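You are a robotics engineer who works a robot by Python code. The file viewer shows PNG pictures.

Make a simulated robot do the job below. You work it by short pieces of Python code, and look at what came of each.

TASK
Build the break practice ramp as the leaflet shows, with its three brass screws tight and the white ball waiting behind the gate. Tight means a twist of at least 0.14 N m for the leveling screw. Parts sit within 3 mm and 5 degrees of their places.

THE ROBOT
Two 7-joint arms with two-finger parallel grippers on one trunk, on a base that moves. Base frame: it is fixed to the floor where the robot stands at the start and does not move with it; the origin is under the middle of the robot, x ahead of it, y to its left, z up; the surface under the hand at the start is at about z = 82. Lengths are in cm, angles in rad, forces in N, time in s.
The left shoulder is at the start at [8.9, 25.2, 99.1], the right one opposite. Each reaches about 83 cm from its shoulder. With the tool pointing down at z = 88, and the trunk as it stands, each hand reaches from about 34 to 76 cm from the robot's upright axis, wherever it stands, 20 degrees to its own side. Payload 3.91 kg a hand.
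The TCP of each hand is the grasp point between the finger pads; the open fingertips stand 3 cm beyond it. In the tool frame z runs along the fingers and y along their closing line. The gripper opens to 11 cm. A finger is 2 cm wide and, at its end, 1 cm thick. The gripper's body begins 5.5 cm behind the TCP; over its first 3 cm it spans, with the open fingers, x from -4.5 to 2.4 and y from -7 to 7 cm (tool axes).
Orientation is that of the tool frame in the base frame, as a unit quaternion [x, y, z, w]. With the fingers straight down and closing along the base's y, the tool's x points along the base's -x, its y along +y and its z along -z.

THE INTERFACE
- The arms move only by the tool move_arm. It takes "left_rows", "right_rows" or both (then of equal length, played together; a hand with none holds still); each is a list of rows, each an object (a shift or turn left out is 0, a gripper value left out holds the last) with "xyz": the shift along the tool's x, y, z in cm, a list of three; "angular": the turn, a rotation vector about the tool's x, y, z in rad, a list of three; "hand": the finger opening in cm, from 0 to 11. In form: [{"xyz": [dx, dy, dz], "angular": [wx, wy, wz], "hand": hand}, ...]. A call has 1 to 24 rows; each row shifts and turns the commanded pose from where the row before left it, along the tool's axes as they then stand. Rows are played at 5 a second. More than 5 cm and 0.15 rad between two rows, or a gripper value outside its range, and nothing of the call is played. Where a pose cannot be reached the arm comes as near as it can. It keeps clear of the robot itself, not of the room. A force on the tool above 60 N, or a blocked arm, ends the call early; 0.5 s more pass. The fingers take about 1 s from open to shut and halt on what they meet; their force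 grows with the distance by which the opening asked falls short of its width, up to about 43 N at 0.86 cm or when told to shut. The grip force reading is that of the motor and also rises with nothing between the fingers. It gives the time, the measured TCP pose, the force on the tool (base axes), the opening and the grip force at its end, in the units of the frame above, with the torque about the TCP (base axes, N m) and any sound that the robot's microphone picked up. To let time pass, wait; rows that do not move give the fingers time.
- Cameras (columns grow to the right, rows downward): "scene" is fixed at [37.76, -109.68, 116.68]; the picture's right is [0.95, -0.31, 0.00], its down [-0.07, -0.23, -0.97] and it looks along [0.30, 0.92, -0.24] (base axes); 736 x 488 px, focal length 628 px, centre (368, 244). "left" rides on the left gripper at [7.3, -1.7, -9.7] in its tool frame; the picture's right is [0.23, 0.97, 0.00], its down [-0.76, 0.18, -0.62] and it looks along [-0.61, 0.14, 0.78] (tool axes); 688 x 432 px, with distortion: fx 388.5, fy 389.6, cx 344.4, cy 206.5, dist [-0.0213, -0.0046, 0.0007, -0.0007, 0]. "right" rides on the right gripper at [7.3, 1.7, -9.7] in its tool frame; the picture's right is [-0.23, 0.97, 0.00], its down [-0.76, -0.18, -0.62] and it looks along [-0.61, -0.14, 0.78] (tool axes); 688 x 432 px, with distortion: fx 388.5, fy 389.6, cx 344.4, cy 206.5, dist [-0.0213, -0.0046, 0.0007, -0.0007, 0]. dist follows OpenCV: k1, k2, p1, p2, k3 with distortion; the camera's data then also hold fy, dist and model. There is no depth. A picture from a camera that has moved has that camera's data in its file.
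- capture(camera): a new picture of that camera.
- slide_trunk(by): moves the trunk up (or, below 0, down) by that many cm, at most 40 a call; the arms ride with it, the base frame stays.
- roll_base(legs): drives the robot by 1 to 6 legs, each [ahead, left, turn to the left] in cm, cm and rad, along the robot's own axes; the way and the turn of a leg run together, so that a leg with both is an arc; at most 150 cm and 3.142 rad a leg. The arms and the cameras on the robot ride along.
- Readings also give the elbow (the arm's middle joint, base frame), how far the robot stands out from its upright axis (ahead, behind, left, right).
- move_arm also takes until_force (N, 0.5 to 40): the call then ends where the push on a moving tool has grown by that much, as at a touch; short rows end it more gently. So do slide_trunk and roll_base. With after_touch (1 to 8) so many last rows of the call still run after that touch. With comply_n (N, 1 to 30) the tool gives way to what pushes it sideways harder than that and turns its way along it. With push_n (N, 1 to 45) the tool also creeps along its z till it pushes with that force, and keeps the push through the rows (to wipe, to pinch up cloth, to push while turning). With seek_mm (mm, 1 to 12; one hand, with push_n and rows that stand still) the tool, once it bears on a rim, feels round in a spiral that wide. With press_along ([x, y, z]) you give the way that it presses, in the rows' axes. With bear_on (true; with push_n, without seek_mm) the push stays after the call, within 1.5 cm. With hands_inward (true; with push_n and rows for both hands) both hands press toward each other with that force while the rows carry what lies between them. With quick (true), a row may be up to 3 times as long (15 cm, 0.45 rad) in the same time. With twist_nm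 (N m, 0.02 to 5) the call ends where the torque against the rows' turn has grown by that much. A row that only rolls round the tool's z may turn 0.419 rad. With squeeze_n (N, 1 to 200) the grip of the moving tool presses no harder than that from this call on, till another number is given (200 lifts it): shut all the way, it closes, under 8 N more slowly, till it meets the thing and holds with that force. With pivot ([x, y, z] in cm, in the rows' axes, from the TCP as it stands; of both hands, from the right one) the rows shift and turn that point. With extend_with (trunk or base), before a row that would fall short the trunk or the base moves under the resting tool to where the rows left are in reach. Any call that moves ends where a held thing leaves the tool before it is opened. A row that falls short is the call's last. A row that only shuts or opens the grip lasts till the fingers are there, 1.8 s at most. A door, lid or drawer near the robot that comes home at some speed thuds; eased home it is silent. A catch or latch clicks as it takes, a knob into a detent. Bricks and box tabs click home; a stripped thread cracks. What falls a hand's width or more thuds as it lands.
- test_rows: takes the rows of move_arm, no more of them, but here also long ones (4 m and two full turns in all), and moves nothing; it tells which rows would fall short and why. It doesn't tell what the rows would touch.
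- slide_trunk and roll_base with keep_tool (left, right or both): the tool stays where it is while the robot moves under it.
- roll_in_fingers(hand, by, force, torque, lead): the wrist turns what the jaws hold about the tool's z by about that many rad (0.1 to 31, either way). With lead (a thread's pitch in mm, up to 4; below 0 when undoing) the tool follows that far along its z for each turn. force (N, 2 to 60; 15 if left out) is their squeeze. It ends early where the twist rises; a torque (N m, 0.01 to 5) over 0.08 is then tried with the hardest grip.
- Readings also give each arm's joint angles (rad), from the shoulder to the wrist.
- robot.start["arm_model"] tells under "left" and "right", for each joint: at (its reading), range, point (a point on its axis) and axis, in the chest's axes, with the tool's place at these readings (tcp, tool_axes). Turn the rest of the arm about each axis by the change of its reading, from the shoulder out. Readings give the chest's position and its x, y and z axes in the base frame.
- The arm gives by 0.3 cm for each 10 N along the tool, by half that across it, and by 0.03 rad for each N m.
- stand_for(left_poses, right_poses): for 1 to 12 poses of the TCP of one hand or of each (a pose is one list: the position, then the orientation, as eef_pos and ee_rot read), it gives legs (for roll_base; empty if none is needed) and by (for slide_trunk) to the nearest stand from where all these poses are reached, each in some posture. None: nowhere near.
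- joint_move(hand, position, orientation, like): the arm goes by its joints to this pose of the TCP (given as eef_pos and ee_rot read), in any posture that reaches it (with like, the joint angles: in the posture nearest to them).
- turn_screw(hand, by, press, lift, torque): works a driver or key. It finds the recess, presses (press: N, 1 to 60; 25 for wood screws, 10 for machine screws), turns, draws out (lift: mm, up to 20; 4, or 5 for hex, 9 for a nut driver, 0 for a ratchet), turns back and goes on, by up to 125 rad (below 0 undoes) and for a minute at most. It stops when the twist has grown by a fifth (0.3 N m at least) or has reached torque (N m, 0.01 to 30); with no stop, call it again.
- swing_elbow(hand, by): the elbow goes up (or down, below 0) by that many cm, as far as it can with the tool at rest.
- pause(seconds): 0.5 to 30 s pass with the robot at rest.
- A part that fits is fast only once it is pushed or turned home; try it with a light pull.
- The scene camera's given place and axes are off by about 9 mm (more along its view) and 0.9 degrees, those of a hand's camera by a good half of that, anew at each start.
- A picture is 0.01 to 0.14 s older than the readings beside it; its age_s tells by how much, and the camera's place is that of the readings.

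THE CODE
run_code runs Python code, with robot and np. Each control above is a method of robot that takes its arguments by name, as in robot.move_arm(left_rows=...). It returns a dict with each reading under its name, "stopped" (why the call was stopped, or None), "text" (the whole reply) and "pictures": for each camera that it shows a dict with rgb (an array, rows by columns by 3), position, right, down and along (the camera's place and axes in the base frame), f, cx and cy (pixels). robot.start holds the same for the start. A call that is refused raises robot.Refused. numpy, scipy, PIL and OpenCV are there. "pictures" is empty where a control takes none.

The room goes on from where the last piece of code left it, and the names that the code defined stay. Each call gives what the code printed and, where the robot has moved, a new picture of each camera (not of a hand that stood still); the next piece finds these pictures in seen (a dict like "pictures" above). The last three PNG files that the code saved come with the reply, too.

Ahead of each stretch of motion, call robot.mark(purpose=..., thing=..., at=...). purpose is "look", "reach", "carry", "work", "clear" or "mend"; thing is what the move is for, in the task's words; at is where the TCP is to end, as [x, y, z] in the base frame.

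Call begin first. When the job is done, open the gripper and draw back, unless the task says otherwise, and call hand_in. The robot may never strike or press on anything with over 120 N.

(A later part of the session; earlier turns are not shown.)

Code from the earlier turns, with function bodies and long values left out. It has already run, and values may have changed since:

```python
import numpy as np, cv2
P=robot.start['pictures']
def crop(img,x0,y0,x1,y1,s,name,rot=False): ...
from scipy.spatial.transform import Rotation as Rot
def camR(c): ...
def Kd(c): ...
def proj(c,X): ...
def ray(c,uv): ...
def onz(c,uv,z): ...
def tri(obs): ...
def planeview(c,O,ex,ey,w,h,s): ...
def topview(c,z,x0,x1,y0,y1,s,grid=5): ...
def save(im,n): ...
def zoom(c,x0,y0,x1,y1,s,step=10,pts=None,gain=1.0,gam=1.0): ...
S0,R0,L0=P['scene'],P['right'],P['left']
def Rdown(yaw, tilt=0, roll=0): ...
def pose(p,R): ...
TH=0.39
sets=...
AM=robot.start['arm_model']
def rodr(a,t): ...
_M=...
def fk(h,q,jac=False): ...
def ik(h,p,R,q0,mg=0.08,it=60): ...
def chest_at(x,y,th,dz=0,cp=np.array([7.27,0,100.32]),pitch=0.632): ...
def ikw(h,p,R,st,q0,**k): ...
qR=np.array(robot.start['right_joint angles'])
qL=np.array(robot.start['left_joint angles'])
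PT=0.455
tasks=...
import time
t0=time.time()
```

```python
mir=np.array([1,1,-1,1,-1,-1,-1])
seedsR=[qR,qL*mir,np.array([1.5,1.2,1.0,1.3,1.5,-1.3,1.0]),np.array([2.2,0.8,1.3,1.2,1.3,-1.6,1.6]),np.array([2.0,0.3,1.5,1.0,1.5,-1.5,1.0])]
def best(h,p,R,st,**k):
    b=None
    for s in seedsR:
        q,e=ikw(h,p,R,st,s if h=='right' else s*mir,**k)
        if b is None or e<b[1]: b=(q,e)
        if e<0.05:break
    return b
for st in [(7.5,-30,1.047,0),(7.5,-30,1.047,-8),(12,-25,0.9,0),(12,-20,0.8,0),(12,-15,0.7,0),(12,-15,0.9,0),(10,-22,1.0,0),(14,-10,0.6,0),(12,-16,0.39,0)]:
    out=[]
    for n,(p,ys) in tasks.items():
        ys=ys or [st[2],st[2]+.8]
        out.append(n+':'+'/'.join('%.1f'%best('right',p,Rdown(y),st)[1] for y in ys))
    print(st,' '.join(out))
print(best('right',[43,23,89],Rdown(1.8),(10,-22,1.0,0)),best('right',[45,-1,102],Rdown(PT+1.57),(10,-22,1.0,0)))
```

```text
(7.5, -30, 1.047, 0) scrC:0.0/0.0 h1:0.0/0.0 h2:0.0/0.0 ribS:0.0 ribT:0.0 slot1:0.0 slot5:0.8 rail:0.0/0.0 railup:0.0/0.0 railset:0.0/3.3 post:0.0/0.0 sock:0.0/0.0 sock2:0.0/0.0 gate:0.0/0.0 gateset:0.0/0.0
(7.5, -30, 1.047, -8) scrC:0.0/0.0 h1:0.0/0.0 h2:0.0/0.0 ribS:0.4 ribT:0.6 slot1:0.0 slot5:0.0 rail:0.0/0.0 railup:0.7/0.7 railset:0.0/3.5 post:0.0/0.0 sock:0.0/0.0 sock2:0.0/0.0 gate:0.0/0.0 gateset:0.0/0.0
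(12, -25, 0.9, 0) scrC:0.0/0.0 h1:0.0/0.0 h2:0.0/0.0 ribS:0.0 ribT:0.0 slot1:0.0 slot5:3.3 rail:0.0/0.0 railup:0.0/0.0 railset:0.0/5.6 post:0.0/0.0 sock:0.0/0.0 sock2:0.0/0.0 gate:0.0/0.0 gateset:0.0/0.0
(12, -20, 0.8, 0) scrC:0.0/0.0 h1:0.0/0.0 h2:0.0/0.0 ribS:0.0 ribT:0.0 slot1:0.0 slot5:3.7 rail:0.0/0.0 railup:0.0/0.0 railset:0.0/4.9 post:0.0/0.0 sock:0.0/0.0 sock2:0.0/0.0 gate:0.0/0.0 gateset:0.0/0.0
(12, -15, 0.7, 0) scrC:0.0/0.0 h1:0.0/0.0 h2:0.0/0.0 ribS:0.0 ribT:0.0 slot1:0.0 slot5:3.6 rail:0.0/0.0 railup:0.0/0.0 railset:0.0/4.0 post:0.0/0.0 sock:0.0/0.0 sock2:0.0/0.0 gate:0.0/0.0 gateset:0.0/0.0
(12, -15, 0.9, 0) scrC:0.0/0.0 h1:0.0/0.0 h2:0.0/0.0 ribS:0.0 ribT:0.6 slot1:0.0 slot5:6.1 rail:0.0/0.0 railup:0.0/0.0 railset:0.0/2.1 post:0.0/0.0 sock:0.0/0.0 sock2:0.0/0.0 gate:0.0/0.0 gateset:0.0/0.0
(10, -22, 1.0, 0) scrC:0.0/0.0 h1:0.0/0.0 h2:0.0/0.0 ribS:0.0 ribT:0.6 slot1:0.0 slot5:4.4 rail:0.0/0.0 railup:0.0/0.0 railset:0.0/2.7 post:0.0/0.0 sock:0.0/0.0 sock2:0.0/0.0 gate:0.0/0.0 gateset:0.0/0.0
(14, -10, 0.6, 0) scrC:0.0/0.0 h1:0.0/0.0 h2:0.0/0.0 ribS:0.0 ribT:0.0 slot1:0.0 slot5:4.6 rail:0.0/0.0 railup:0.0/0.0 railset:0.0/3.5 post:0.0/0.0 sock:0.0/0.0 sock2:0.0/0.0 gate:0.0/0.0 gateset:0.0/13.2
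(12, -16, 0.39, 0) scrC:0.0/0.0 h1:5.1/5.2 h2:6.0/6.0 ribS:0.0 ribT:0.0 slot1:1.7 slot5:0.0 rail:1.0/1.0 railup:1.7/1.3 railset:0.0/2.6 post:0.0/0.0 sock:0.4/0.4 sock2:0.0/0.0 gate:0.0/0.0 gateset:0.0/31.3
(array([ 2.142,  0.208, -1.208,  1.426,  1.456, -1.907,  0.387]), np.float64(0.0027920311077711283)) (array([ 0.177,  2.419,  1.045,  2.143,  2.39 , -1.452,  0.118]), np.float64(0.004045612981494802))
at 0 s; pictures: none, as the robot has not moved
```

```python
from scipy.spatial.transform import Slerp
from scipy.interpolate import PchipInterpolator
ST=dict(robot.start); VIEWS=[]
def cur(h): return np.array(ST[h+'_eef_pos'],float),Rot.from_quat(ST[h+'_ee_rot']).as_matrix()
def keep(r,hands=('left','right'),tag=''):
    out={}
    for k,c in r['pictures'].items():
        c=dict(c); c['cam']=k; c['tag']=tag; c['id']=len(VIEWS)
        if k!='scene': c['tp'],c['tR']=cur(k); c['w']=ST[k+'_gripper_width']
        VIEWS.append(c); out[k]=c
    return out
LAST=keep(robot.start,tag='start')
def upd(r,tag='',show=True):
    for k,v in r.items():
        if k not in('pictures',): ST[k]=v
    LAST.update(keep(r,tag=tag))
    if show: rep(r)
    return r
def ypr(R):
    D=R@np.diag([-1,1,-1.]); e=Rot.from_matrix(D).as_euler('ZYX'); return np.array([e[0],-e[1],e[2]])
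ACT=['left','right']
def rep(r):
    s='t=%.1f stopped=%s'%(ST['time'],r.get('stopped'))
    for h in ACT:
        p,R=cur(h)
        s+='\n %s p=%s ypr=%s w=%.2f g=%.1f F=%s T=%s'%(h,p,ypr(R),ST[h+'_gripper_width'],ST[h+'_grasp_force'],ST[h+'_wrist_force'],ST[h+'_torque'])
    print(s)
    known=('time','left_','right_','trunk travel','robot x','stands out','chest ')
    for l in r['text'].split('\n'):
        if l and not l.startswith(known): print('  >',l)
        elif 'mean' in l: print('  >',l)
def path(p0,R0,w0,wps,v=4.2,om=0.135,rnd=4.0,ease=True,n=None):
    # wps: list of (p,R,w); corners rounded; returns absolute poses per row
    ps=[np.array(p0,float)];Rs=[R0];ws=[w0]
    for p,R,w in wps:
        ps.append(ps[-1] if p is None else np.array(p,float));Rs.append(Rs[-1] if R is None else R);ws.append(ws[-1] if w is None else w)
    ps=np.array(ps);RR=Rot.from_matrix(np.array(Rs))
    T=[0]
    for i in range(1,len(ps)):
        T.append(T[-1]+max(np.linalg.norm(ps[i]-ps[i-1])/v,(RR[i-1].inv()*RR[i]).magnitude()/om,1e-3))
    T=np.array(T);sl=Slerp(T,RR)
    def P_(t):
        p=np.array([np.interp(t,T,ps[:,k]) for k in range(3)])
        for i in range(1,len(ps)-1):
            h=min(rnd/v,(T[i]-T[i-1])*0.5,(T[i+1]-T[i])*0.5)
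            if abs(t-T[i])<h:
                dv=(ps[i+1]-ps[i])/(T[i+1]-T[i])-(ps[i]-ps[i-1])/(T[i]-T[i-1])
                p=p+dv*(h-abs(t-T[i]))**2/(4*h)
        return p
    N=n or max(1,int(np.ceil(T[-1]+(1.6 if ease and T[-1]>0.3 else 0)-1e-6)))
    wt=np.ones(N)
    if ease and N>=4: wt[[0,-1]]=0.4; wt[[1,-2]]=0.8
    elif ease and N==3: wt[[0,-1]]=0.6
    ts=np.minimum(np.cumsum(wt)/wt.sum()*T[-1],T[-1])
    return [(P_(t),sl(t).as_matrix(),float(np.interp(t,T,ws))) for t in ts]
def torows(p0,R0,poses,hand=True):
    rows=[];p,R=np.array(p0,float),R0
    for q,Q,w in poses:
        r={'xyz':[float(x) for x in R.T@(q-p)],'angular':[float(x) for x in Rot.from_matrix(R.T@Q).as_rotvec()]}
        if hand: r['hand']=float(np.clip(w,0,11))
        rows.append(r);p,R=q,Q
    return rows
WCMD={'left':11.,'right':11.}
def plan(h,wps,**k):
    p,R=cur(h); hand=any(w is not None for _,_,w in wps)
    return torows(p,R,path(p,R,WCMD[h],wps,**k),hand)
def go(h,wps,tag='',pk={},show=True,**kw):
    rows=plan(h,wps,**pk)
    for i in range(0,len(rows),24):
        r=robot.move_arm(**{h+'_rows':rows[i:i+24]},**kw)
        upd(r,tag,show and (i+24>=len(rows) or bool(r['stopped'])))
        if r['stopped']:break
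    if 'hand' in rows[-1]: WCMD[h]=rows[-1]['hand']
    return r
def test(h,wps,**k):
    rows=plan(h,wps,**k); print(len(rows),'rows:',robot.test_rows(**{h+'_rows':rows[:24]})['text'])
def simcam(h,p,R):
    c0=LAST[h]; c=dict(c0); M=c0['tR'].T@camR(c0); t=c0['tR'].T@(c0['position']-c0['tp'])
    C=R@M; c['position']=np.array(p)+R@t; c['right'],c['down'],c['along']=C.T; return c
# leaflet plane
BR=onz(L0,(215,79),82.3);BL=onz(L0,(627,17),82.3);print(BR,BL)
e=(BR-BL)/np.linalg.norm(BR-BL); nrm=np.array([-e[1],e[0],0])
for uv,B in [((353,125),BR),((244,117),BL)]:
    v=ray(S0,uv); t=((B-S0['position'])@e)/(v@e); print(S0['position']+t*v)
pl=np.array([46,25,114.]);Rl=Rdown(0.2,0.5)
c=simcam('left',pl,Rl);print(c['position'],proj(c,[[72,10,106],[57,47,106],[68,8,98],[53,45,98],BR,BL]))
test('left',[(pl,Rl,None)])
```

```text
[61.546  4.79  82.3  ] [45.909 43.737 82.3  ]
[ 73.08    9.421 109.482]
[ 56.845  48.128 109.557]
[ 35.517  21.171 119.099] [[  78.056  173.153]
 [ 547.069  224.042]
 [  78.575   63.696]
 [ 560.128  111.193]
 [  96.066 -138.848]
 [ 598.593  -96.459]]
6 rows: every row is in reach
at 0 s; pictures: scene
```

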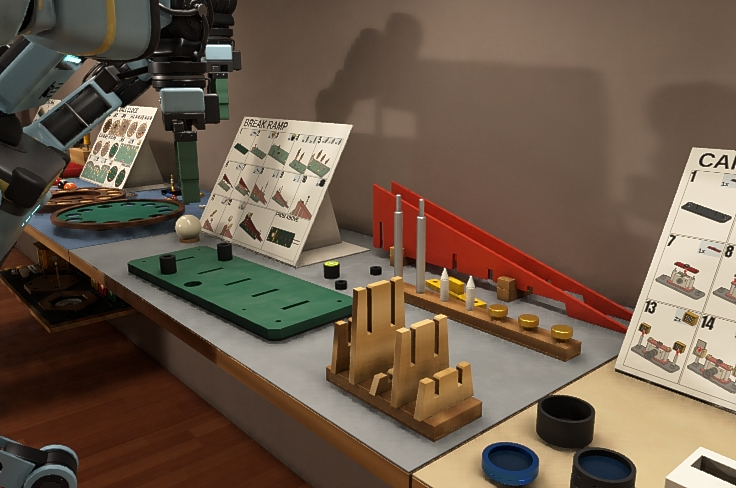

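```python
pl=np.array([47,27,116.]);Rl=Rdown(0.16,0.6)
c=simcam('left',pl,Rl);print(c['position'],proj(c,[[72,9,107],[56,47,107],[68,8,98],[53,45,98]]))
robot.mark(purpose='look',thing='leaflet',at=list(pl))
r=go('left',[(pl,Rl,None)],'leaflet')
save(zoom(LAST['left']['rgb'][::-1,::-1],60,200,688,432,2.5,0),'a.png')
```

```text
[ 35.924  23.521 119.972] [[ 60.506 127.525]
 [567.483 177.127]
 [ 70.628   6.658]
 [575.223  45.636]]
t=1.9 stopped=None
 left p=[ 47.09  27.05 115.92] ypr=[ 0.164  0.607 -0.001] w=10.98 g=0.1 F=[0.5, 0.3, 0.1] T=[-0.01, -0.01, -0.01]
 right p=[ 42.1  -26.74 106.16] ypr=[ 0.    -0.002  0.002] w=11.02 g=0.1 F=[0.6, 1.0, 0.0] T=[0.02, 0.0, -0.02]
  > left joints allow a turn about the tool's z of: [0.873, -4.887]
at 2 s; pictures: scene, left, a.png
```

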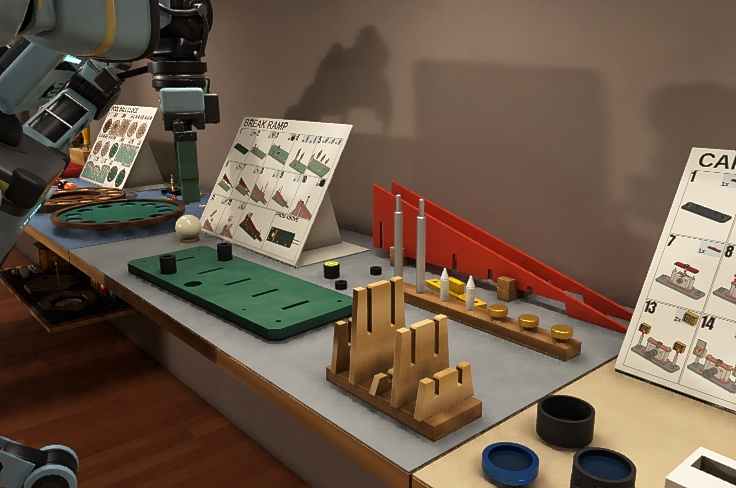

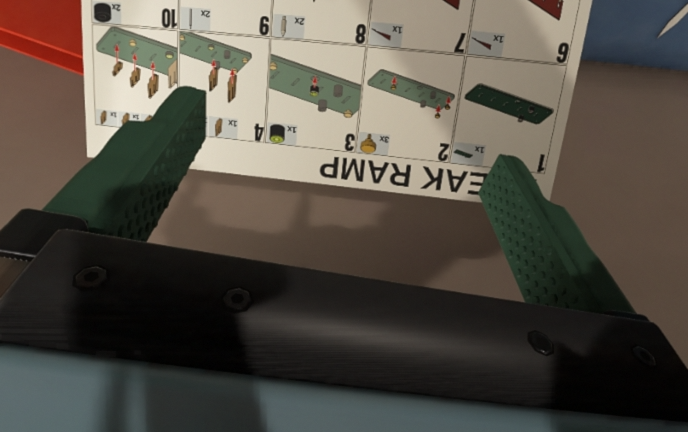

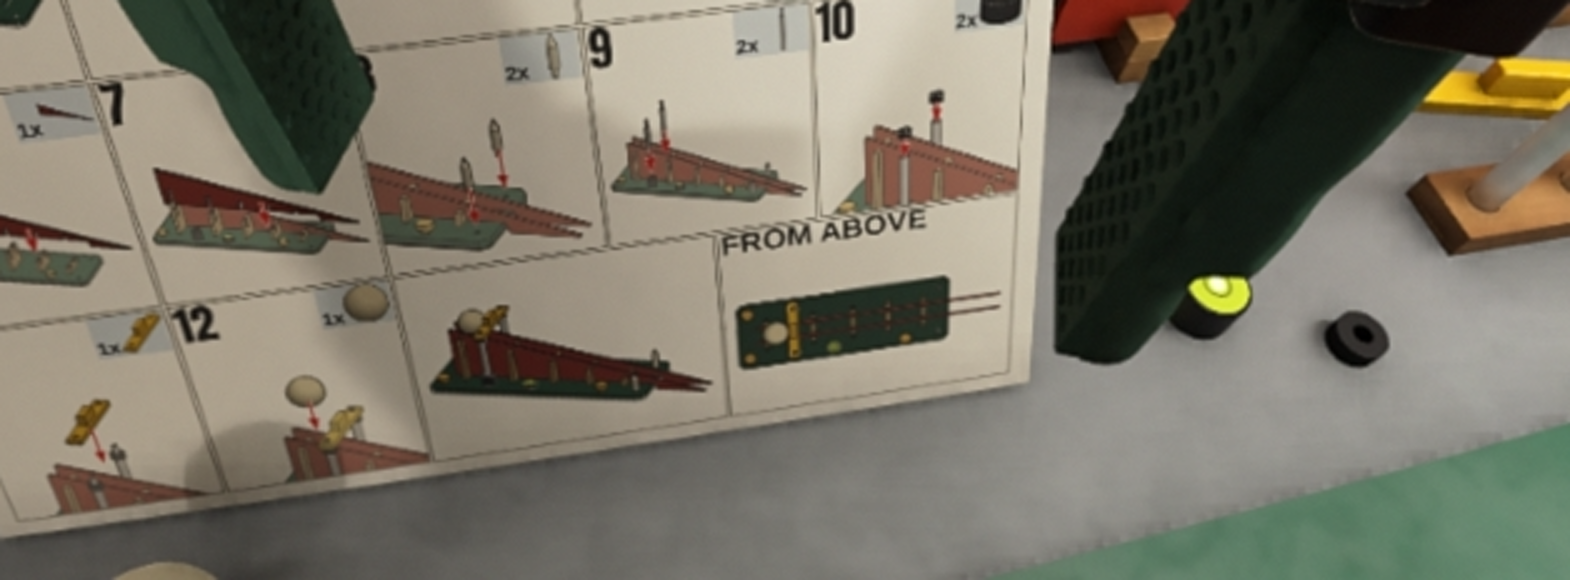

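```python
print(r['pictures'].keys(), [k for k in r.keys()])
def cap(cam,n=1,tag=''):
    rs=[robot.capture(camera=cam) for _ in range(n)]
    r=rs[-1]
    for k,v in r.items():
        if k not in('pictures','text','stopped'): ST[k]=v
    c=dict(r['pictures'][cam]); c['rgb']=np.mean([x['pictures'][cam]['rgb'] for x in rs],0).round().astype(np.uint8)
    c['cam']=cam;c['tag']=tag;c['id']=len(VIEWS)
    if cam!='scene': c['tp'],c['tR']=cur(cam); c['w']=ST[cam+'_gripper_width']
    VIEWS.append(c);LAST[cam]=c
    return c
rr=robot.capture(camera='left');print(rr.keys())
c=cap('left',3,'leaflet')
print(c['position'],c['tR'].T@(c['position']-c['tp']),L0['position'],VIEWS[2]['tR'].T@(L0['position']-VIEWS[2]['tp']))
save(zoom(c['rgb'][::-1,::-1],100,260,370,432,5,0),'a.png')
save(zoom(c['rgb'][::-1,::-1],340,260,610,432,5,0),'b.png')
save(zoom(L0['rgb'][::-1,::-1],220,180,480,330,6,0),'c.png')
```

```text
dict_keys([]) ['stopped', 'text', 'time', 'left_eef_pos', 'left_ee_rot', 'left_wrist_force', 'left_torque', 'left_gripper_width', 'left_grasp_force', 'left_joint angles', 'left_elbow', 'right_eef_pos', 'right_ee_rot', 'right_wrist_force', 'right_torque', 'right_gripper_width', 'right_grasp_force', 'right_joint angles', 'right_elbow', "left joints allow a turn about the tool's z of", 'trunk travel left (down, up)', 'robot x, y, heading', 'stands out', 'chest position', 'chest axes', 'pictures']
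dict_keys(['stopped', 'text', 'taken', 'pictures'])
[ 35.67  23.46 119.8 ] [ 7.52  -1.688 -9.948] [ 43.71  14.88 122.99] [ 7.24  -1.67  -9.766]
at 2 s; pictures: a.png, b.png, c.png
```

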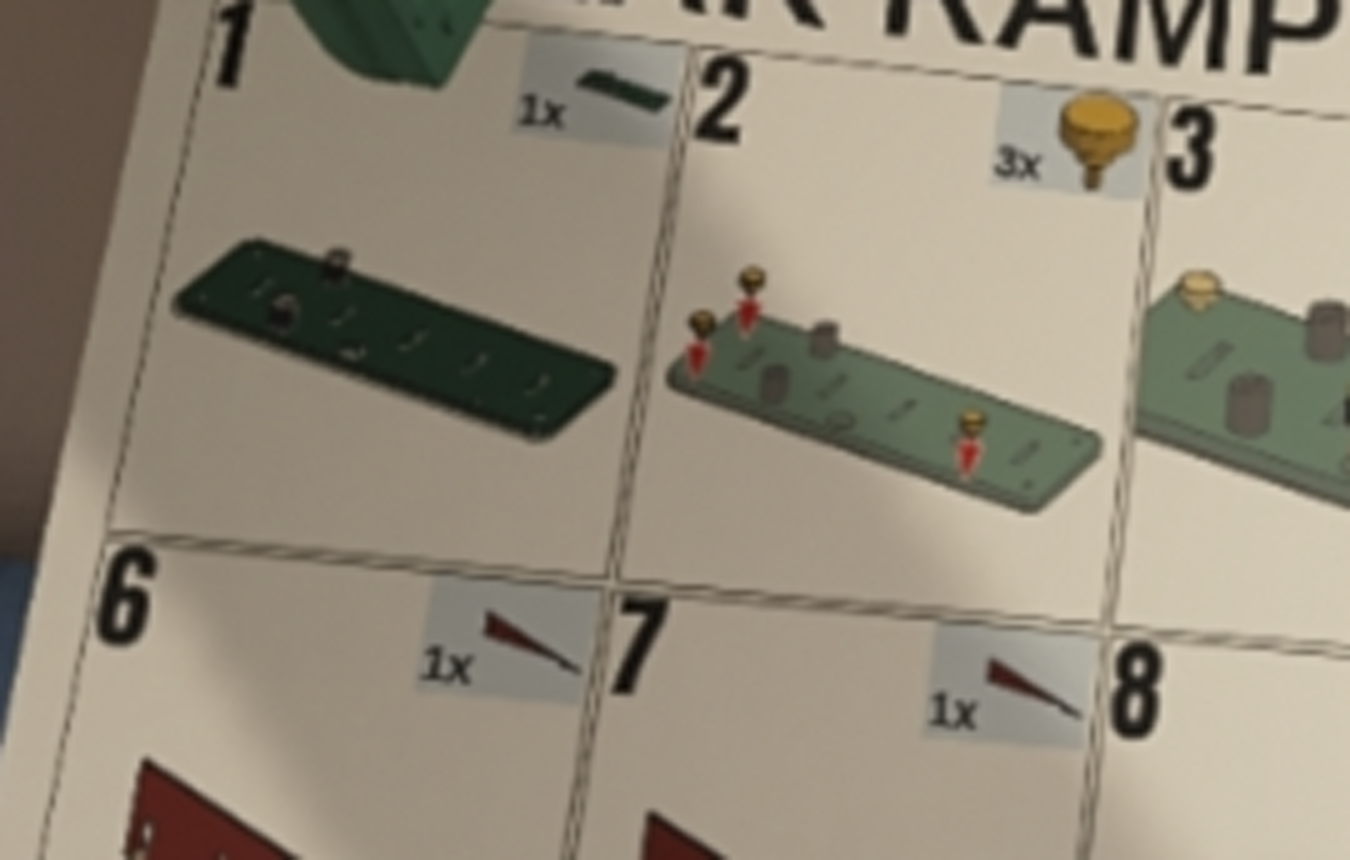

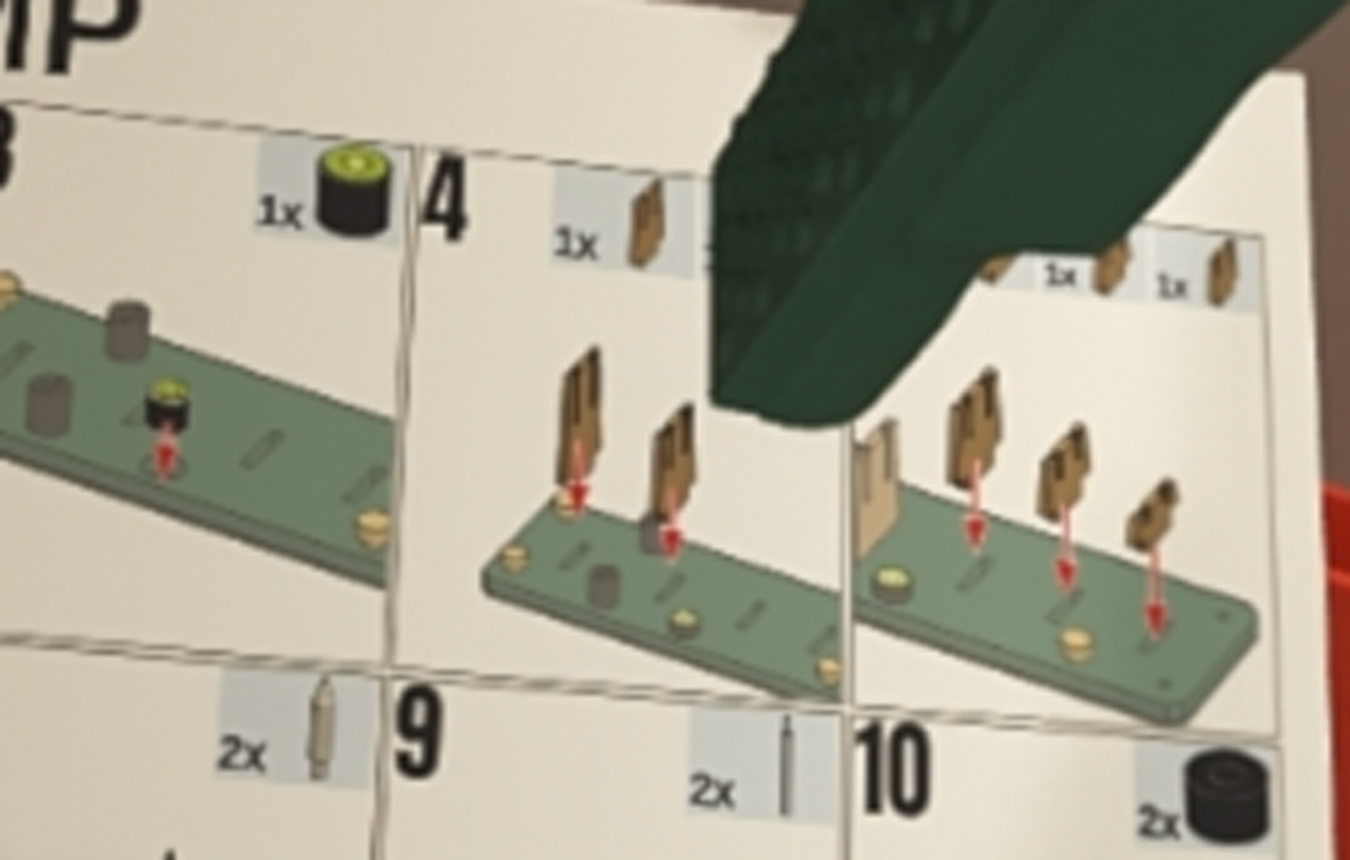

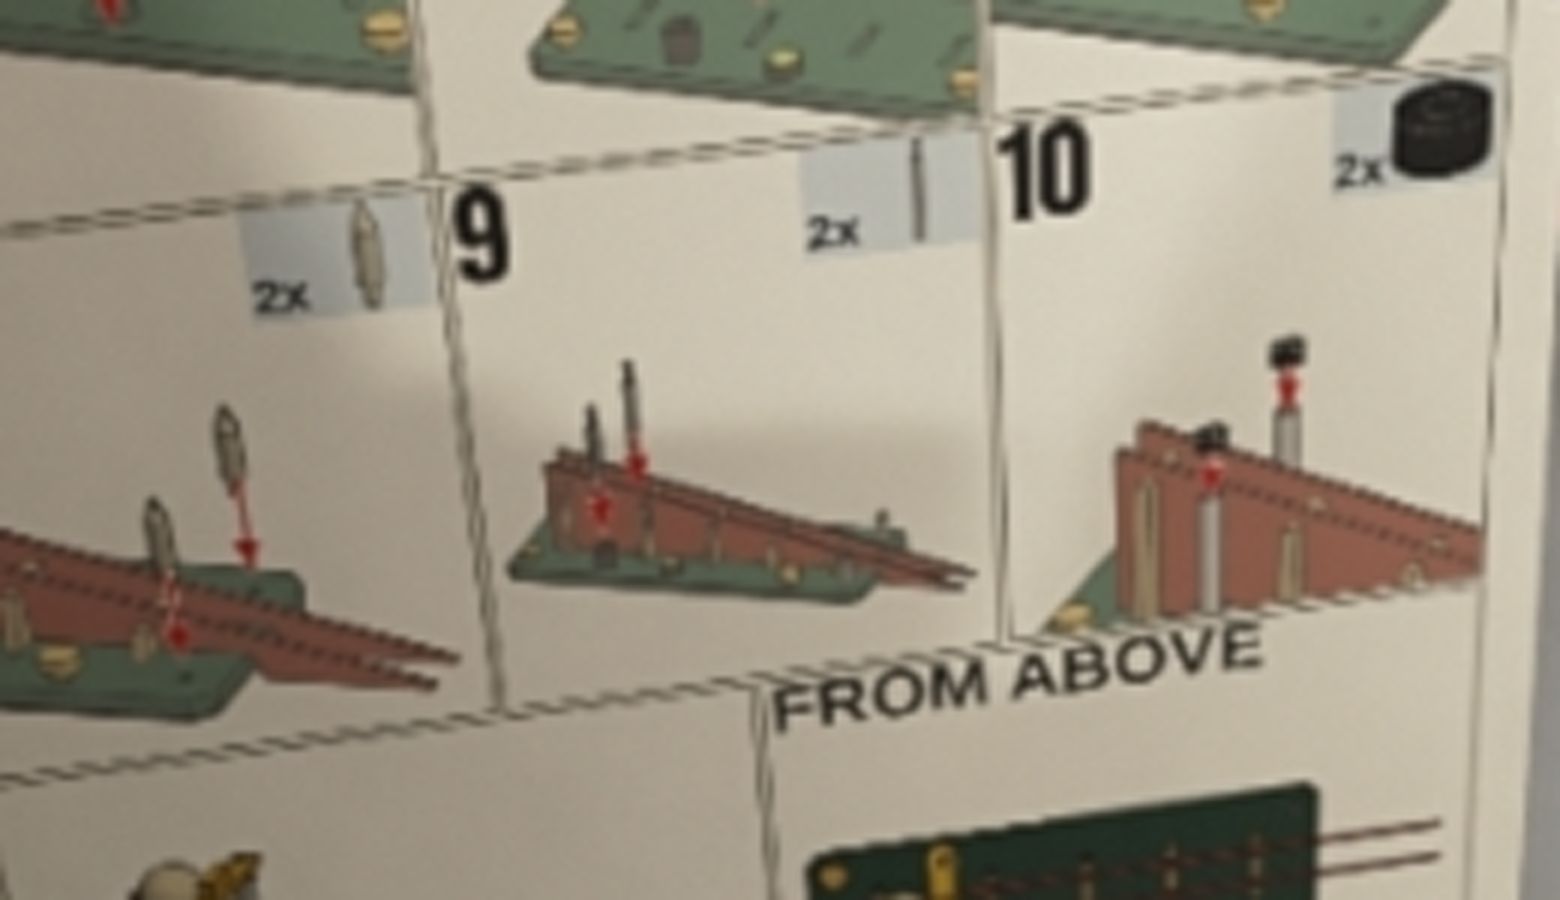

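```python
print(rr['text'])
r=upd(robot.pause(seconds=0.5))
print(r['text'])
for h in('left','right'):
    c=cap(h); print(h,c['position'],c['tR'].T@(c['position']-c['tp']),'\n',(c['tR'].T@camR(c)).T)
for c in VIEWS[1:3]: print(c['cam'],c['tR'].T@(c['position']-c['tp']),'\n',(c['tR'].T@camR(c)).T)
```

```text
taken
t=2.4 stopped=None
 left p=[ 47.08  27.1  115.94] ypr=[ 0.162  0.603 -0.002] w=10.98 g=0.0 F=[0.7, -0.5, -0.2] T=[0.02, -0.02, -0.04]
 right p=[ 42.11 -26.75 106.14] ypr=[ 0.    -0.002  0.002] w=11.02 g=0.1 F=[0.9, -1.1, -0.1] T=[0.0, -0.01, 0.02]
  > left_mean force: [-0.13, -0.1, 0.05]
  > right_mean force: [-0.33, 0.47, 0.37]
time: 2.4
left_eef_pos: [47.08, 27.1, 115.94]
left_ee_rot: [-0.077, 0.952, 0.023, 0.296]
left_wrist_force: [0.7, -0.5, -0.2]
left_mean force: [-0.13, -0.1, 0.05]
left_torque: [0.02, -0.02, -0.04]
left_gripper_width: 10.98
left_grasp_force: 0.0
left_joint angles: [2.918, 0.888, -1.367, 1.883, -1.454, 1.904, -1.997]
left_elbow: [26.32, 49.06, 114.89]
right_eef_pos: [42.11, -26.75, 106.14]
right_ee_rot: [0.0, 1.0, 0.001, -0.001]
right_wrist_force: [0.9, -1.1, -0.1]
right_mean force: [-0.33, 0.47, 0.37]
right_torque: [0.0, -0.01, 0.02]
right_gripper_width: 11.02
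right_grasp_force: 0.1
right_joint angles: [0.344, 2.388, 0.749, 1.897, 2.402, -1.573, 0.761]
right_elbow: [18.76, -46.7, 123.12]
trunk travel left (down, up): [-25.0, 26.4]
robot x, y, heading: [0.19, -0.16, -0.004]
stands out: [50.4, 32.1, 56.3, 54.6]
chest position: [7.33, -0.04, 100.16]
chest axes: [[0.8064, 0.0, -0.5914], [0.0, 1.0, 0.0], [0.5914, 0.0, 0.8064]]
left [ 35.92  23.53 120.  ] [ 7.246 -1.744 -9.911] 
 [[ 0.228  0.974 -0.002]
 [-0.761  0.177 -0.624]
 [-0.607  0.143  0.782]]
right [ 34.6  -24.92 116.19] [  7.53    1.85  -10.031] 
 [[-0.227  0.974 -0.   ]
 [-0.76  -0.177 -0.625]
 [-0.609 -0.142  0.781]]
right [  7.53    1.86  -10.031] 
 [[-0.227  0.974 -0.   ]
 [-0.76  -0.177 -0.625]
 [-0.609 -0.142  0.781]]
left [ 7.24  -1.67  -9.766] 
 [[ 0.227  0.974  0.002]
 [-0.76   0.179 -0.625]
 [-0.609  0.14   0.781]]
at 2 s; pictures: scene
```

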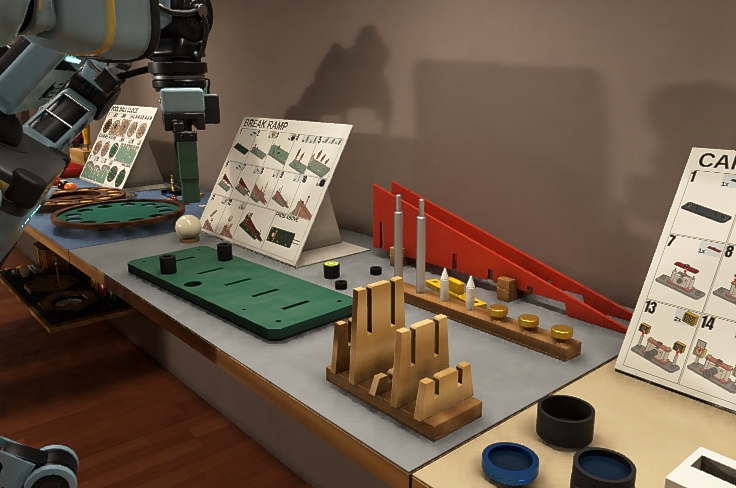

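```python
def base():
    return np.array(ST['robot x, y, heading'],float)
def Rz(a): return Rot.from_euler('z',a).as_matrix()
def tovirt(st,p,R):
    b=base(); Q=Rz(b[2]-st[2]); return Q@(np.array(p,float)-[st[0],st[1],0])+[b[0],b[1],0],Q@R
def vtest(st,wps,h='right',other=None):
    p,R=cur(h); rows=torows(p,R,[(*tovirt(st,a,b),0) for a,b in wps],False)
    kw={h+'_rows':rows}
    if other is not None:
        o='left' if h=='right' else 'right'; po,Ro=cur(o)
        kw[o+'_rows']=torows(po,Ro,[(np.array(other[0],float),other[1],0)]*len(rows),False)
    return robot.test_rows(**kw)['text']
park=([36,42,114],Rdown(0.0,0.2))
for st in [(12,-20,0.8),(8,-22,0.9),(10,-10,0.7),(12,-22,0.4)]:
    th=st[2]
    w=[([70,-35,104],Rdown(TH)),([85.5,-44,89],Rdown(TH)),([80,-38,100],Rdown(TH)),([55,-15,100],Rdown(th)),([48,-20,89],Rdown(th)),([50,0,98],Rdown(th+.4)),([43,23,89],Rdown(th+.6)),([32,16.5,89],Rdown(th+.6))]
    print(st,vtest(st,w,other=park),'\n')
```

```text
(12, -20, 0.8) left hand would fall short: row 1, 2, 3, 4, 5, 6, 7, 8 (row 1: joint 1, 6 at its end (1 is at the shoulder); short by 10.5 cm and 0.244 rad; another posture of the arm reaches the last pose; with extend_with the robot looks for a place from which the rows are in reach)
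right hand would fall short: row 5, 6, 7, 8 (row 5: joint 4 at its end (1 is at the shoulder); short by 7.5 cm and 0.0 rad; another posture of the arm reaches the last pose; with extend_with the robot looks for a place from which the rows are in reach) 

(8, -22, 0.9) left hand would fall short: row 1, 2, 3, 4, 5, 6, 7, 8 (row 1: joint 1, 6 at its end (1 is at the shoulder); short by 10.6 cm and 0.262 rad; another posture of the arm reaches the last pose; with extend_with the robot looks for a place from which the rows are in reach)
right hand would fall short: row 5, 6, 7, 8 (row 5: joint 4 at its end (1 is at the shoulder); short by 5.8 cm and 0.0 rad; another posture of the arm reaches the last pose; with extend_with the robot looks for a place from which the rows are in reach) 

(10, -10, 0.7) left hand would fall short: row 1, 2, 3, 4, 5, 6, 7, 8 (row 1: joint 1, 6 at its end (1 is at the shoulder); short by 10.6 cm and 0.262 rad; another posture of the arm reaches the last pose; with extend_with the robot looks for a place from which the rows are in reach)
right hand would fall short: row 5, 6, 7, 8 (row 5: joint 4 at its end (1 is at the shoulder); short by 8.4 cm and 0.0 rad; another posture of the arm reaches the last pose; with extend_with the robot looks for a place from which the rows are in reach) 

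(12, -22, 0.4) left hand would fall short: row 1, 2, 3, 4, 5, 6, 7, 8 (row 1: joint 1, 6 at its end (1 is at the shoulder); short by 10.6 cm and 0.244 rad; another posture of the arm reaches the last pose; with extend_with the robot looks for a place from which the rows are in reach)
right hand would fall short: row 4, 6, 7, 8 (row 4: joint 2 at its end (1 is at the shoulder); short by 1.4 cm and 0.017 rad; no clear posture reaches the last pose from here; it does with the base 0.0 cm ahead and 10.0 to the left and the trunk moved by 15.0; with extend_with the robot looks for a place from which the rows are in reach)
at 2 s; pictures: scene
```

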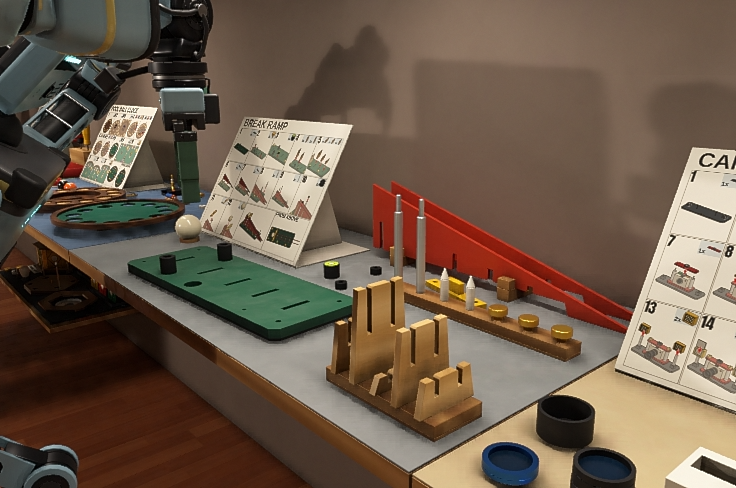

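```python
def wsmap(h,seed,z,yaw,dz,pitch,cx=7.27):
    c,Rc=chest_at(0,0,0,dz,np.array([cx,0,100.3]),pitch)
    sg=1 if h=='right' else -1
    ys=np.arange(25,-71,-7.5)*sg
    print(h,'z',z,'yaw',yaw,'dz',dz,'pitch',pitch);print('   ',' '.join('%4d'%y for y in ys))
    for x in range(75,15,-7):
        o=[]
        for y in ys:
            q,e=ik(h,Rc.T@(np.array([x,y,z])-c),Rc.T@Rdown(yaw),seed,it=40)
            o.append('   o' if e<0.2 else '   .')
        print('%3d'%x,' '.join(o))
wsmap('right',qR,89,0,0,0.632)
wsmap('right',qR,101,0,0,0.632)
wsmap('right',qR,89,0,20,0.35,3)
wsmap('right',qR,101,0,20,0.35,3)
wsmap('right',qL*mir,89,0,0,0.632)
wsmap('right',qL*mir,101,0,0,0.632)
```

```text
right z 89 yaw 0 dz 0 pitch 0.632
      25   17   10    2   -5  -12  -20  -27  -35  -42  -50  -57  -65
 75    .    .    .    .    .    .    .    .    .    .    .    .    .
 68    .    .    .    .    .    .    .    .    .    .    .    .    .
 61    .    .    .    .    .    .    .    o    o    o    o    o    .
 54    .    .    .    .    .    .    o    o    o    o    o    o    o
 47    .    .    .    .    .    .    o    o    o    o    o    o    o
 40    .    .    .    .    .    o    o    o    o    o    o    o    o
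 33    .    .    .    .    .    o    .    .    .    o    o    o    o
 26    .    .    .    .    .    .    .    .    .    .    o    o    o
 19    .    .    .    .    .    .    .    .    .    .    o    o    o
right z 101 yaw 0 dz 0 pitch 0.632
      25   17   10    2   -5  -12  -20  -27  -35  -42  -50  -57  -65
 75    .    .    .    .    .    .    .    .    .    .    .    .    .
 68    .    .    .    .    .    .    .    .    .    .    .    .    .
 61    .    .    .    .    .    .    .    .    o    o    o    .    .
 54    .    .    .    .    .    .    .    o    o    o    o    o    o
 47    .    .    .    .    .    .    o    o    o    o    o    o    o
 40    .    .    .    .    .    .    o    o    o    o    o    o    o
 33    .    .    .    .    .    o    o    o    o    o    o    o    o
 26    .    .    .    .    .    o    .    .    o    o    o    o    o
 19    .    .    .    .    .    .    .    .    .    o    o    o    o
right z 89 yaw 0 dz 20 pitch 0.35
      25   17   10    2   -5  -12  -20  -27  -35  -42  -50  -57  -65
 75    .    .    .    .    .    .    .    .    .    .    .    .    .
 68    .    .    .    .    .    .    .    .    .    .    .    .    .
 61    .    .    .    .    .    .    .    .    .    .    .    .    .
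 54    .    .    .    .    .    .    .    o    o    o    o    o    .
 47    .    .    .    .    .    .    o    o    o    o    o    o    o
 40    .    .    .    .    .    .    o    o    o    o    o    o    o
 33    .    .    .    .    .    .    o    o    o    o    o    o    o
 26    .    .    .    .    .    .    .    .    .    o    o    o    o
 19    .    .    .    .    .    .    .    .    .    .    o    o    o
right z 101 yaw 0 dz 20 pitch 0.35
      25   17   10    2   -5  -12  -20  -27  -35  -42  -50  -57  -65
 75    .    .    .    .    .    .    .    .    .    .    .    .    .
 68    .    .    .    .    .    .    .    .    .    .    .    .    .
 61    .    .    .    .    .    .    .    .    o    o    o    .    .
 54    .    .    .    .    .    .    .    o    o    o    o    o    o
 47    .    .    .    .    .    .    o    o    o    o    o    o    o
 40    .    .    .    .    .    .    o    o    o    o    o    o    o
 33    .    .    .    .    .    o    o    o    o    o    o    o    o
 26    .    .    .    .    .    .    .    .    .    .    o    o    o
 19    .    .    .    .    .    .    .    .    .    .    o    o    o
right z 89 yaw 0 dz 0 pitch 0.632
      25   17   10    2   -5  -12  -20  -27  -35  -42  -50  -57  -65
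 75    .    .    .    .    .    .    .    .    .    .    .    .    .
 68    .    .    .    .    o    o    o    o    o    o    .    .    .
 61    .    .    .    o    o    o    o    o    o    o    o    o    .
 54    .    .    o    o    o    o    o    o    o    o    o    o    o
 47    .    o    o    o    o    o    o    o    o    o    o    o    o
 40    .    o    o    o    o    o    o    o    o    o    o    o    o
 33    .    o    o    o    o    o    .    .    .    o    o    o    o
 26    .    .    o    o    o    .    .    .    .    .    o    o    o
 19    .    .    o    o    .    .    .    .    .    .    o    o    o
right z 101 yaw 0 dz 0 pitch 0.632
      25   17   10    2   -5  -12  -20  -27  -35  -42  -50  -57  -65
 75    .    .    .    .    .    .    .    .    .    .    .    .    .
 68    .    .    .    .    .    o    o    o    o    .    .    .    .
 61    .    .    .    o    o    o    o    o    o    o    o    .    .
 54    .    .    o    o    o    o    o    o    o    o    o    o    o
 47    .    .    o    o    o    o    o    o    o    o    .    .    o
 40    .    .    o    o    o    o    o    o    o    o    o    o    o
 33    .    .    o    o    o    o    o    o    o    o    o    .    .
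 26    .    o    o    o    o    o    .    .    o    .    .    .    .
 19    .    .    o    o    o    .    .    .    .    .    .    .    .
at 2 s; pictures: none, as the robot has not moved
```

```python
q2R=np.array([2.3,0.7,1.3,1.4,1.3,-1.8,1.6])
T2={'scrA':([81,-35,88],None),'scrC':([85.5,-44,88],None),'h1':([32,16,88],None),'h2':([43,22,88],None),'h3':([47.5,-20,88],None),'lev':([65.5,-2,86],None),'pock':([40.7,-1.5,87],None),
'ribS':([62,-51,88],TH),'ribT':([59,-44,100],TH),'rib3':([58,-41,92],TH),'slot1':([38,15,98],PT),'slot2':([43,4,95],PT),'slot5':([55,-21,87],PT),
'rail':([90,-12,91],TH+1.57),'railup':([88,-12,98],TH+1.57),'railset':([45,-1,100],PT+1.57),'pinN':([52,-26,90],None),'post':([76,-15,100],None),'sock':([47,13,103],None),'sock2':([36,7,103],None),'gate':([84,-19,87],TH+1.57),'gateset':([41,10,104],PT)}
def ev(st,T=T2,mg=0.06):
    bad=[]
    for n,(p,y) in T.items():
        ys=[st[2]+.3,st[2]-.4] if y is None else [y]
        e=9e9
        for yy in ys:
            e=min(e,ikw('right',p,Rdown(yy),st,q2R,mg=mg,it=30)[1])
            if e<.2:break
        if e>.2: bad.append('%s:%.0f'%(n,e))
    return bad
res=[]
for th in (0.45,0.6,0.75,0.9):
  for d in(-6,-2,2):
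    for u in(6,12,18,24):
        st=(d*.923+u*.384,d*.384-u*.923,th,0); b=ev(st); res.append((len(b),th,d,u,np.round(st[:2],1),b))
res.sort(key=lambda r:r[0])
for r_ in res[:16]:print(r_)
```

```text
(3, 0.6, -6, 18, array([  1.4, -18.9]), ['ribT:3', 'rail:6', 'railup:6'])
(3, 0.6, 2, 12, array([  6.5, -10.3]), ['h3:4', 'ribT:2', 'pinN:1'])
(3, 0.6, 2, 18, array([  8.8, -15.8]), ['h3:4', 'ribT:2', 'pinN:2'])
(3, 0.75, -6, 24, array([  3.7, -24.5]), ['ribT:2', 'rail:3', 'railup:3'])
(3, 0.75, -2, 24, array([  7.4, -22.9]), ['h3:3', 'ribT:2', 'pinN:2'])
(3, 0.75, 2, 6, array([ 4.2, -4.8]), ['h3:5', 'pock:4', 'ribT:2'])
(4, 0.45, -6, 12, array([ -0.9, -13.4]), ['scrC:4', 'rail:10', 'railup:9', 'gate:3'])
(4, 0.45, -2, 12, array([  2.8, -11.8]), ['scrC:1', 'ribT:3', 'rail:6', 'railup:6'])
(4, 0.45, -2, 18, array([  5.1, -17.4]), ['h2:1', 'ribT:3', 'rail:6', 'railup:5'])
(4, 0.45, 2, 12, array([  6.5, -10.3]), ['h3:2', 'ribT:3', 'rail:3', 'railup:3'])
(4, 0.6, -6, 12, array([ -0.9, -13.4]), ['scrC:2', 'ribT:3', 'rail:7', 'railup:6'])
(4, 0.6, -6, 24, array([  3.7, -24.5]), ['h2:2', 'ribT:3', 'rail:6', 'railup:6'])
(4, 0.6, -2, 12, array([  2.8, -11.8]), ['h3:1', 'ribT:3', 'rail:4', 'railup:3'])
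(4, 0.6, -2, 18, array([  5.1, -17.4]), ['h3:1', 'ribT:2', 'rail:3', 'railup:3'])
(4, 0.6, -2, 24, array([  7.4, -22.9]), ['h2:1', 'ribT:3', 'rail:3', 'railup:3'])
(4, 0.6, 2, 24, array([ 11.1, -21.4]), ['h2:0', 'h3:2', 'ribT:4', 'pinN:2'])
at 2 s; pictures: none, as the robot has not moved
```

```python
STA=(2.5,-18,0.6,0)
def chest():
    return np.array(ST['chest position'],float),Rot.from_matrix(np.array(ST['chest axes']).T).as_matrix()
def ikc(h,p,R,q0,**k):
    c,Rc=chest(); return ik(h,Rc.T@(np.array(p)-c),Rc.T@R,q0,**k)
def jsim(h,q1,n=10):
    c,Rc=chest(); q0=np.array(ST[h+'_joint angles'])
    for t in np.linspace(0,1,n+1):
        p,R,J,ps=fk(h,q0+(q1-q0)*t,True); print('%.1f'%t,c+Rc@p,'z',(Rc@R)[:,2],'elbow',c+Rc@ps[3],'wrist',c+Rc@ps[5])
for z,tl in[(106,0),(106,0.15),(108,0.2)]:
    p,R=tovirt(STA,[74,-35,z],Rdown(0.45,tl)); q,e=ikc('right',p,R,q2R); print(p,q,e)
jsim('right',q)
for n,(p,y) in T2.items():
    q_,e=ikw('right',p,Rdown(y if y else 0.6),STA,q2R); c,Rc=chest_at(0,0,0); print(n,q_,round(e,1),c+Rc@fk('right',q_,True)[3][3])
```

```text
[ 49.385 -54.76  106.   ] [ 2.887  1.181 -1.77   1.285  1.699 -1.927  0.264] 3.5405417647192667
[ 49.385 -54.76  106.   ] [ 2.887  1.228 -1.699  1.365  1.648 -1.927  0.289] 1.3462650938189584
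[ 49.385 -54.76  108.   ] [ 2.887  1.225 -1.639  1.363  1.622 -1.927  0.288] 1.581131302068283
0.0 [ 41.981 -26.811 106.218] z [-0.001 -0.    -1.   ] elbow [ 18.359 -46.519 122.954] wrist [ 41.995 -26.805 125.213]
0.1 [ 41.575 -35.744 109.568] z [ 0.13   0.016 -0.991] elbow [ 12.341 -49.726 121.455] wrist [ 39.113 -36.038 128.401]
0.2 [ 39.686 -43.94  110.803] z [ 0.227  0.049 -0.973] elbow [  7.616 -52.545 118.187] wrist [ 35.375 -44.879 129.279]
0.3 [ 37.708 -50.608 109.733] z [ 0.294  0.102 -0.95 ] elbow [  4.716 -54.889 113.791] wrist [ 32.122 -52.545 127.784]
0.4 [ 36.802 -55.258 106.997] z [ 0.333  0.167 -0.928] elbow [  3.883 -56.687 109.069] wrist [ 30.478 -58.422 124.627]
0.5 [ 37.521 -57.77  103.712] z [ 0.344  0.23  -0.91 ] elbow [  5.025 -57.898 104.85 ] wrist [ 30.978 -62.141 121.   ]
0.6 [ 39.743 -58.398 101.025] z [ 0.332  0.275 -0.902] elbow [  7.737 -58.506 101.862] wrist [ 33.436 -63.619 118.164]
0.7 [ 42.861 -57.692  99.772] z [ 0.304  0.283 -0.91 ] elbow [ 11.365 -58.525 100.606] wrist [ 37.081 -63.059 117.052]
0.8 [ 46.088 -56.377 100.368] z [ 0.275  0.238 -0.931] elbow [ 15.126 -57.994 101.286] wrist [ 40.864 -60.904 118.061]
0.9 [ 48.679 -55.192 102.89 ] z [ 0.257  0.135 -0.957] elbow [ 18.228 -56.974 103.789] wrist [ 43.788 -57.763 121.064]
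1.0 [ 49.994 -54.727 107.236] z [ 0.256 -0.022 -0.966] elbow [ 19.997 -55.535 107.718] wrist [ 45.125 -54.309 125.591]
scrA [ 1.982  1.092 -0.919  1.117  1.265 -1.927 -0.064] 0.0 [ 26.312 -53.634  97.106]
scrC [ 2.17   1.028 -1.041  0.623  1.142 -1.84  -0.469] 0.0 [ 28.337 -52.352 100.014]
h1 [ 2.094 -0.145 -1.217  1.497  1.428 -1.927  1.597] 0.0 [ 41.326 -17.604  96.649]
h2 [ 2.125 -0.226 -1.125  0.97   1.232 -1.901  1.122] 0.0 [ 40.71  -15.094  97.967]
h3 [ 0.163  2.156  0.629  2.421  1.984 -1.242  1.093] 0.0 [ 20.017 -51.965 115.753]
lev [ 2.012  0.559 -1.076  1.416  1.337 -1.927  0.775] 0.0 [ 38.239 -40.594  94.935]
pock [ 2.04   0.44  -1.175  2.106  1.609 -1.926  1.644] 0.0 [ 39.95  -36.856  95.213]
ribS [-1.072  1.221  1.898  1.89   1.679 -1.748  0.196] 0.0 [  0.339 -57.431 101.261]
ribT [-1.072  1.303  2.267  2.01   1.863 -1.927  0.467] 3.2 [  2.621 -57.901 101.926]
rib3 [-0.834  1.378  1.877  2.117  1.774 -1.927  0.598] 0.0 [  5.251 -58.409  99.672]
slot1 [ 2.38  -0.045 -1.234  1.347  1.68  -1.927  1.587] 0.0 [ 41.302 -20.864 105.971]
slot2 [ 2.283  0.323 -1.211  1.789  1.737 -1.927  1.655] 0.0 [ 41.143 -33.097 102.795]
slot5 [ 0.196  2.196  0.428  2.21   1.992 -1.18   0.969] 0.0 [ 20.016 -51.453 116.551]
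rail [ 2.511  0.484 -2.19   0.515  2.118 -1.459 -1.417] 4.9 [ 38.577 -38.498 106.746]
railup [ 2.511  0.301 -2.304  0.115  2.273 -1.704 -1.587] 5.0 [ 40.409 -32.931 107.062]
railset [ 2.44   0.476 -1.239  1.837  1.909 -1.927  0.034] 0.0 [ 38.676 -37.909 107.342]
pinN [ 0.027  1.781  0.897  2.339  1.89  -1.648  0.926] 0.0 [ 15.68  -57.253 105.678]
post [ 2.537  0.73  -1.526  1.029  1.65  -1.927  0.318] 0.0 [ 34.154 -45.162 108.045]
sock [ 2.535  0.07  -1.34   1.156  1.787 -1.927  1.164] 0.0 [ 40.237 -24.613 110.67 ]
sock2 [ 2.512  0.133 -1.216  1.633  1.924 -1.927  1.62 ] 0.0 [ 40.34  -26.82  110.286]
gate [ 2.309  0.696 -1.539  0.709  1.548 -1.698 -1.347] 0.0 [ 36.184 -44.226 102.16 ]
gateset [ 2.553  0.117 -1.29   1.411  1.884 -1.927  1.546] 0.0 [ 39.952 -26.209 111.39 ]
at 2 s; pictures: none, as the robot has not moved
```

```python
robot.mark(purpose='reach',thing='brass screw',at=[42.1,-26.7,124])
r=upd(robot.slide_trunk(by=18))
print(r['text'])
```

```text
t=5.2 stopped=None
 left p=[ 47.21  26.91 133.81] ypr=[ 0.165  0.599 -0.005] w=10.98 g=0.0 F=[0.8, -0.2, -0.2] T=[0.01, -0.01, 0.01]
 right p=[ 42.06 -26.73 124.15] ypr=[ 0.    -0.002  0.002] w=11.02 g=0.1 F=[0.1, 0.0, 0.6] T=[0.01, -0.03, -0.04]
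time: 5.2
left_eef_pos: [47.21, 26.91, 133.81]
left_ee_rot: [-0.078, 0.952, 0.022, 0.294]
left_wrist_force: [0.8, -0.2, -0.2]
left_torque: [0.01, -0.01, 0.01]
left_gripper_width: 10.98
left_grasp_force: 0.0
left_joint angles: [2.478, 0.803, -1.147, 1.78, -1.62, 2.004, -2.063]
left_elbow: [27.08, 47.53, 130.11]
right_eef_pos: [42.06, -26.73, 124.15]
right_ee_rot: [0.0, 1.0, 0.001, -0.001]
right_wrist_force: [0.1, 0.0, 0.6]
right_torque: [0.01, -0.03, -0.04]
right_gripper_width: 11.02
right_grasp_force: 0.1
right_joint angles: [0.079, 2.477, 0.688, 1.78, 2.424, -1.534, 0.665]
right_elbow: [16.78, -43.93, 142.08]
trunk travel left (down, up): [-43.0, 8.4]
robot x, y, heading: [0.2, -0.16, -0.004]
stands out: [50.6, 28.0, 55.0, 52.3]
chest position: [3.76, -0.12, 117.67]
chest axes: [[0.917, 0.0, -0.3989], [0.0, 1.0, 0.0], [0.3989, 0.0, 0.917]]
at 5 s; pictures: scene, right, left
```

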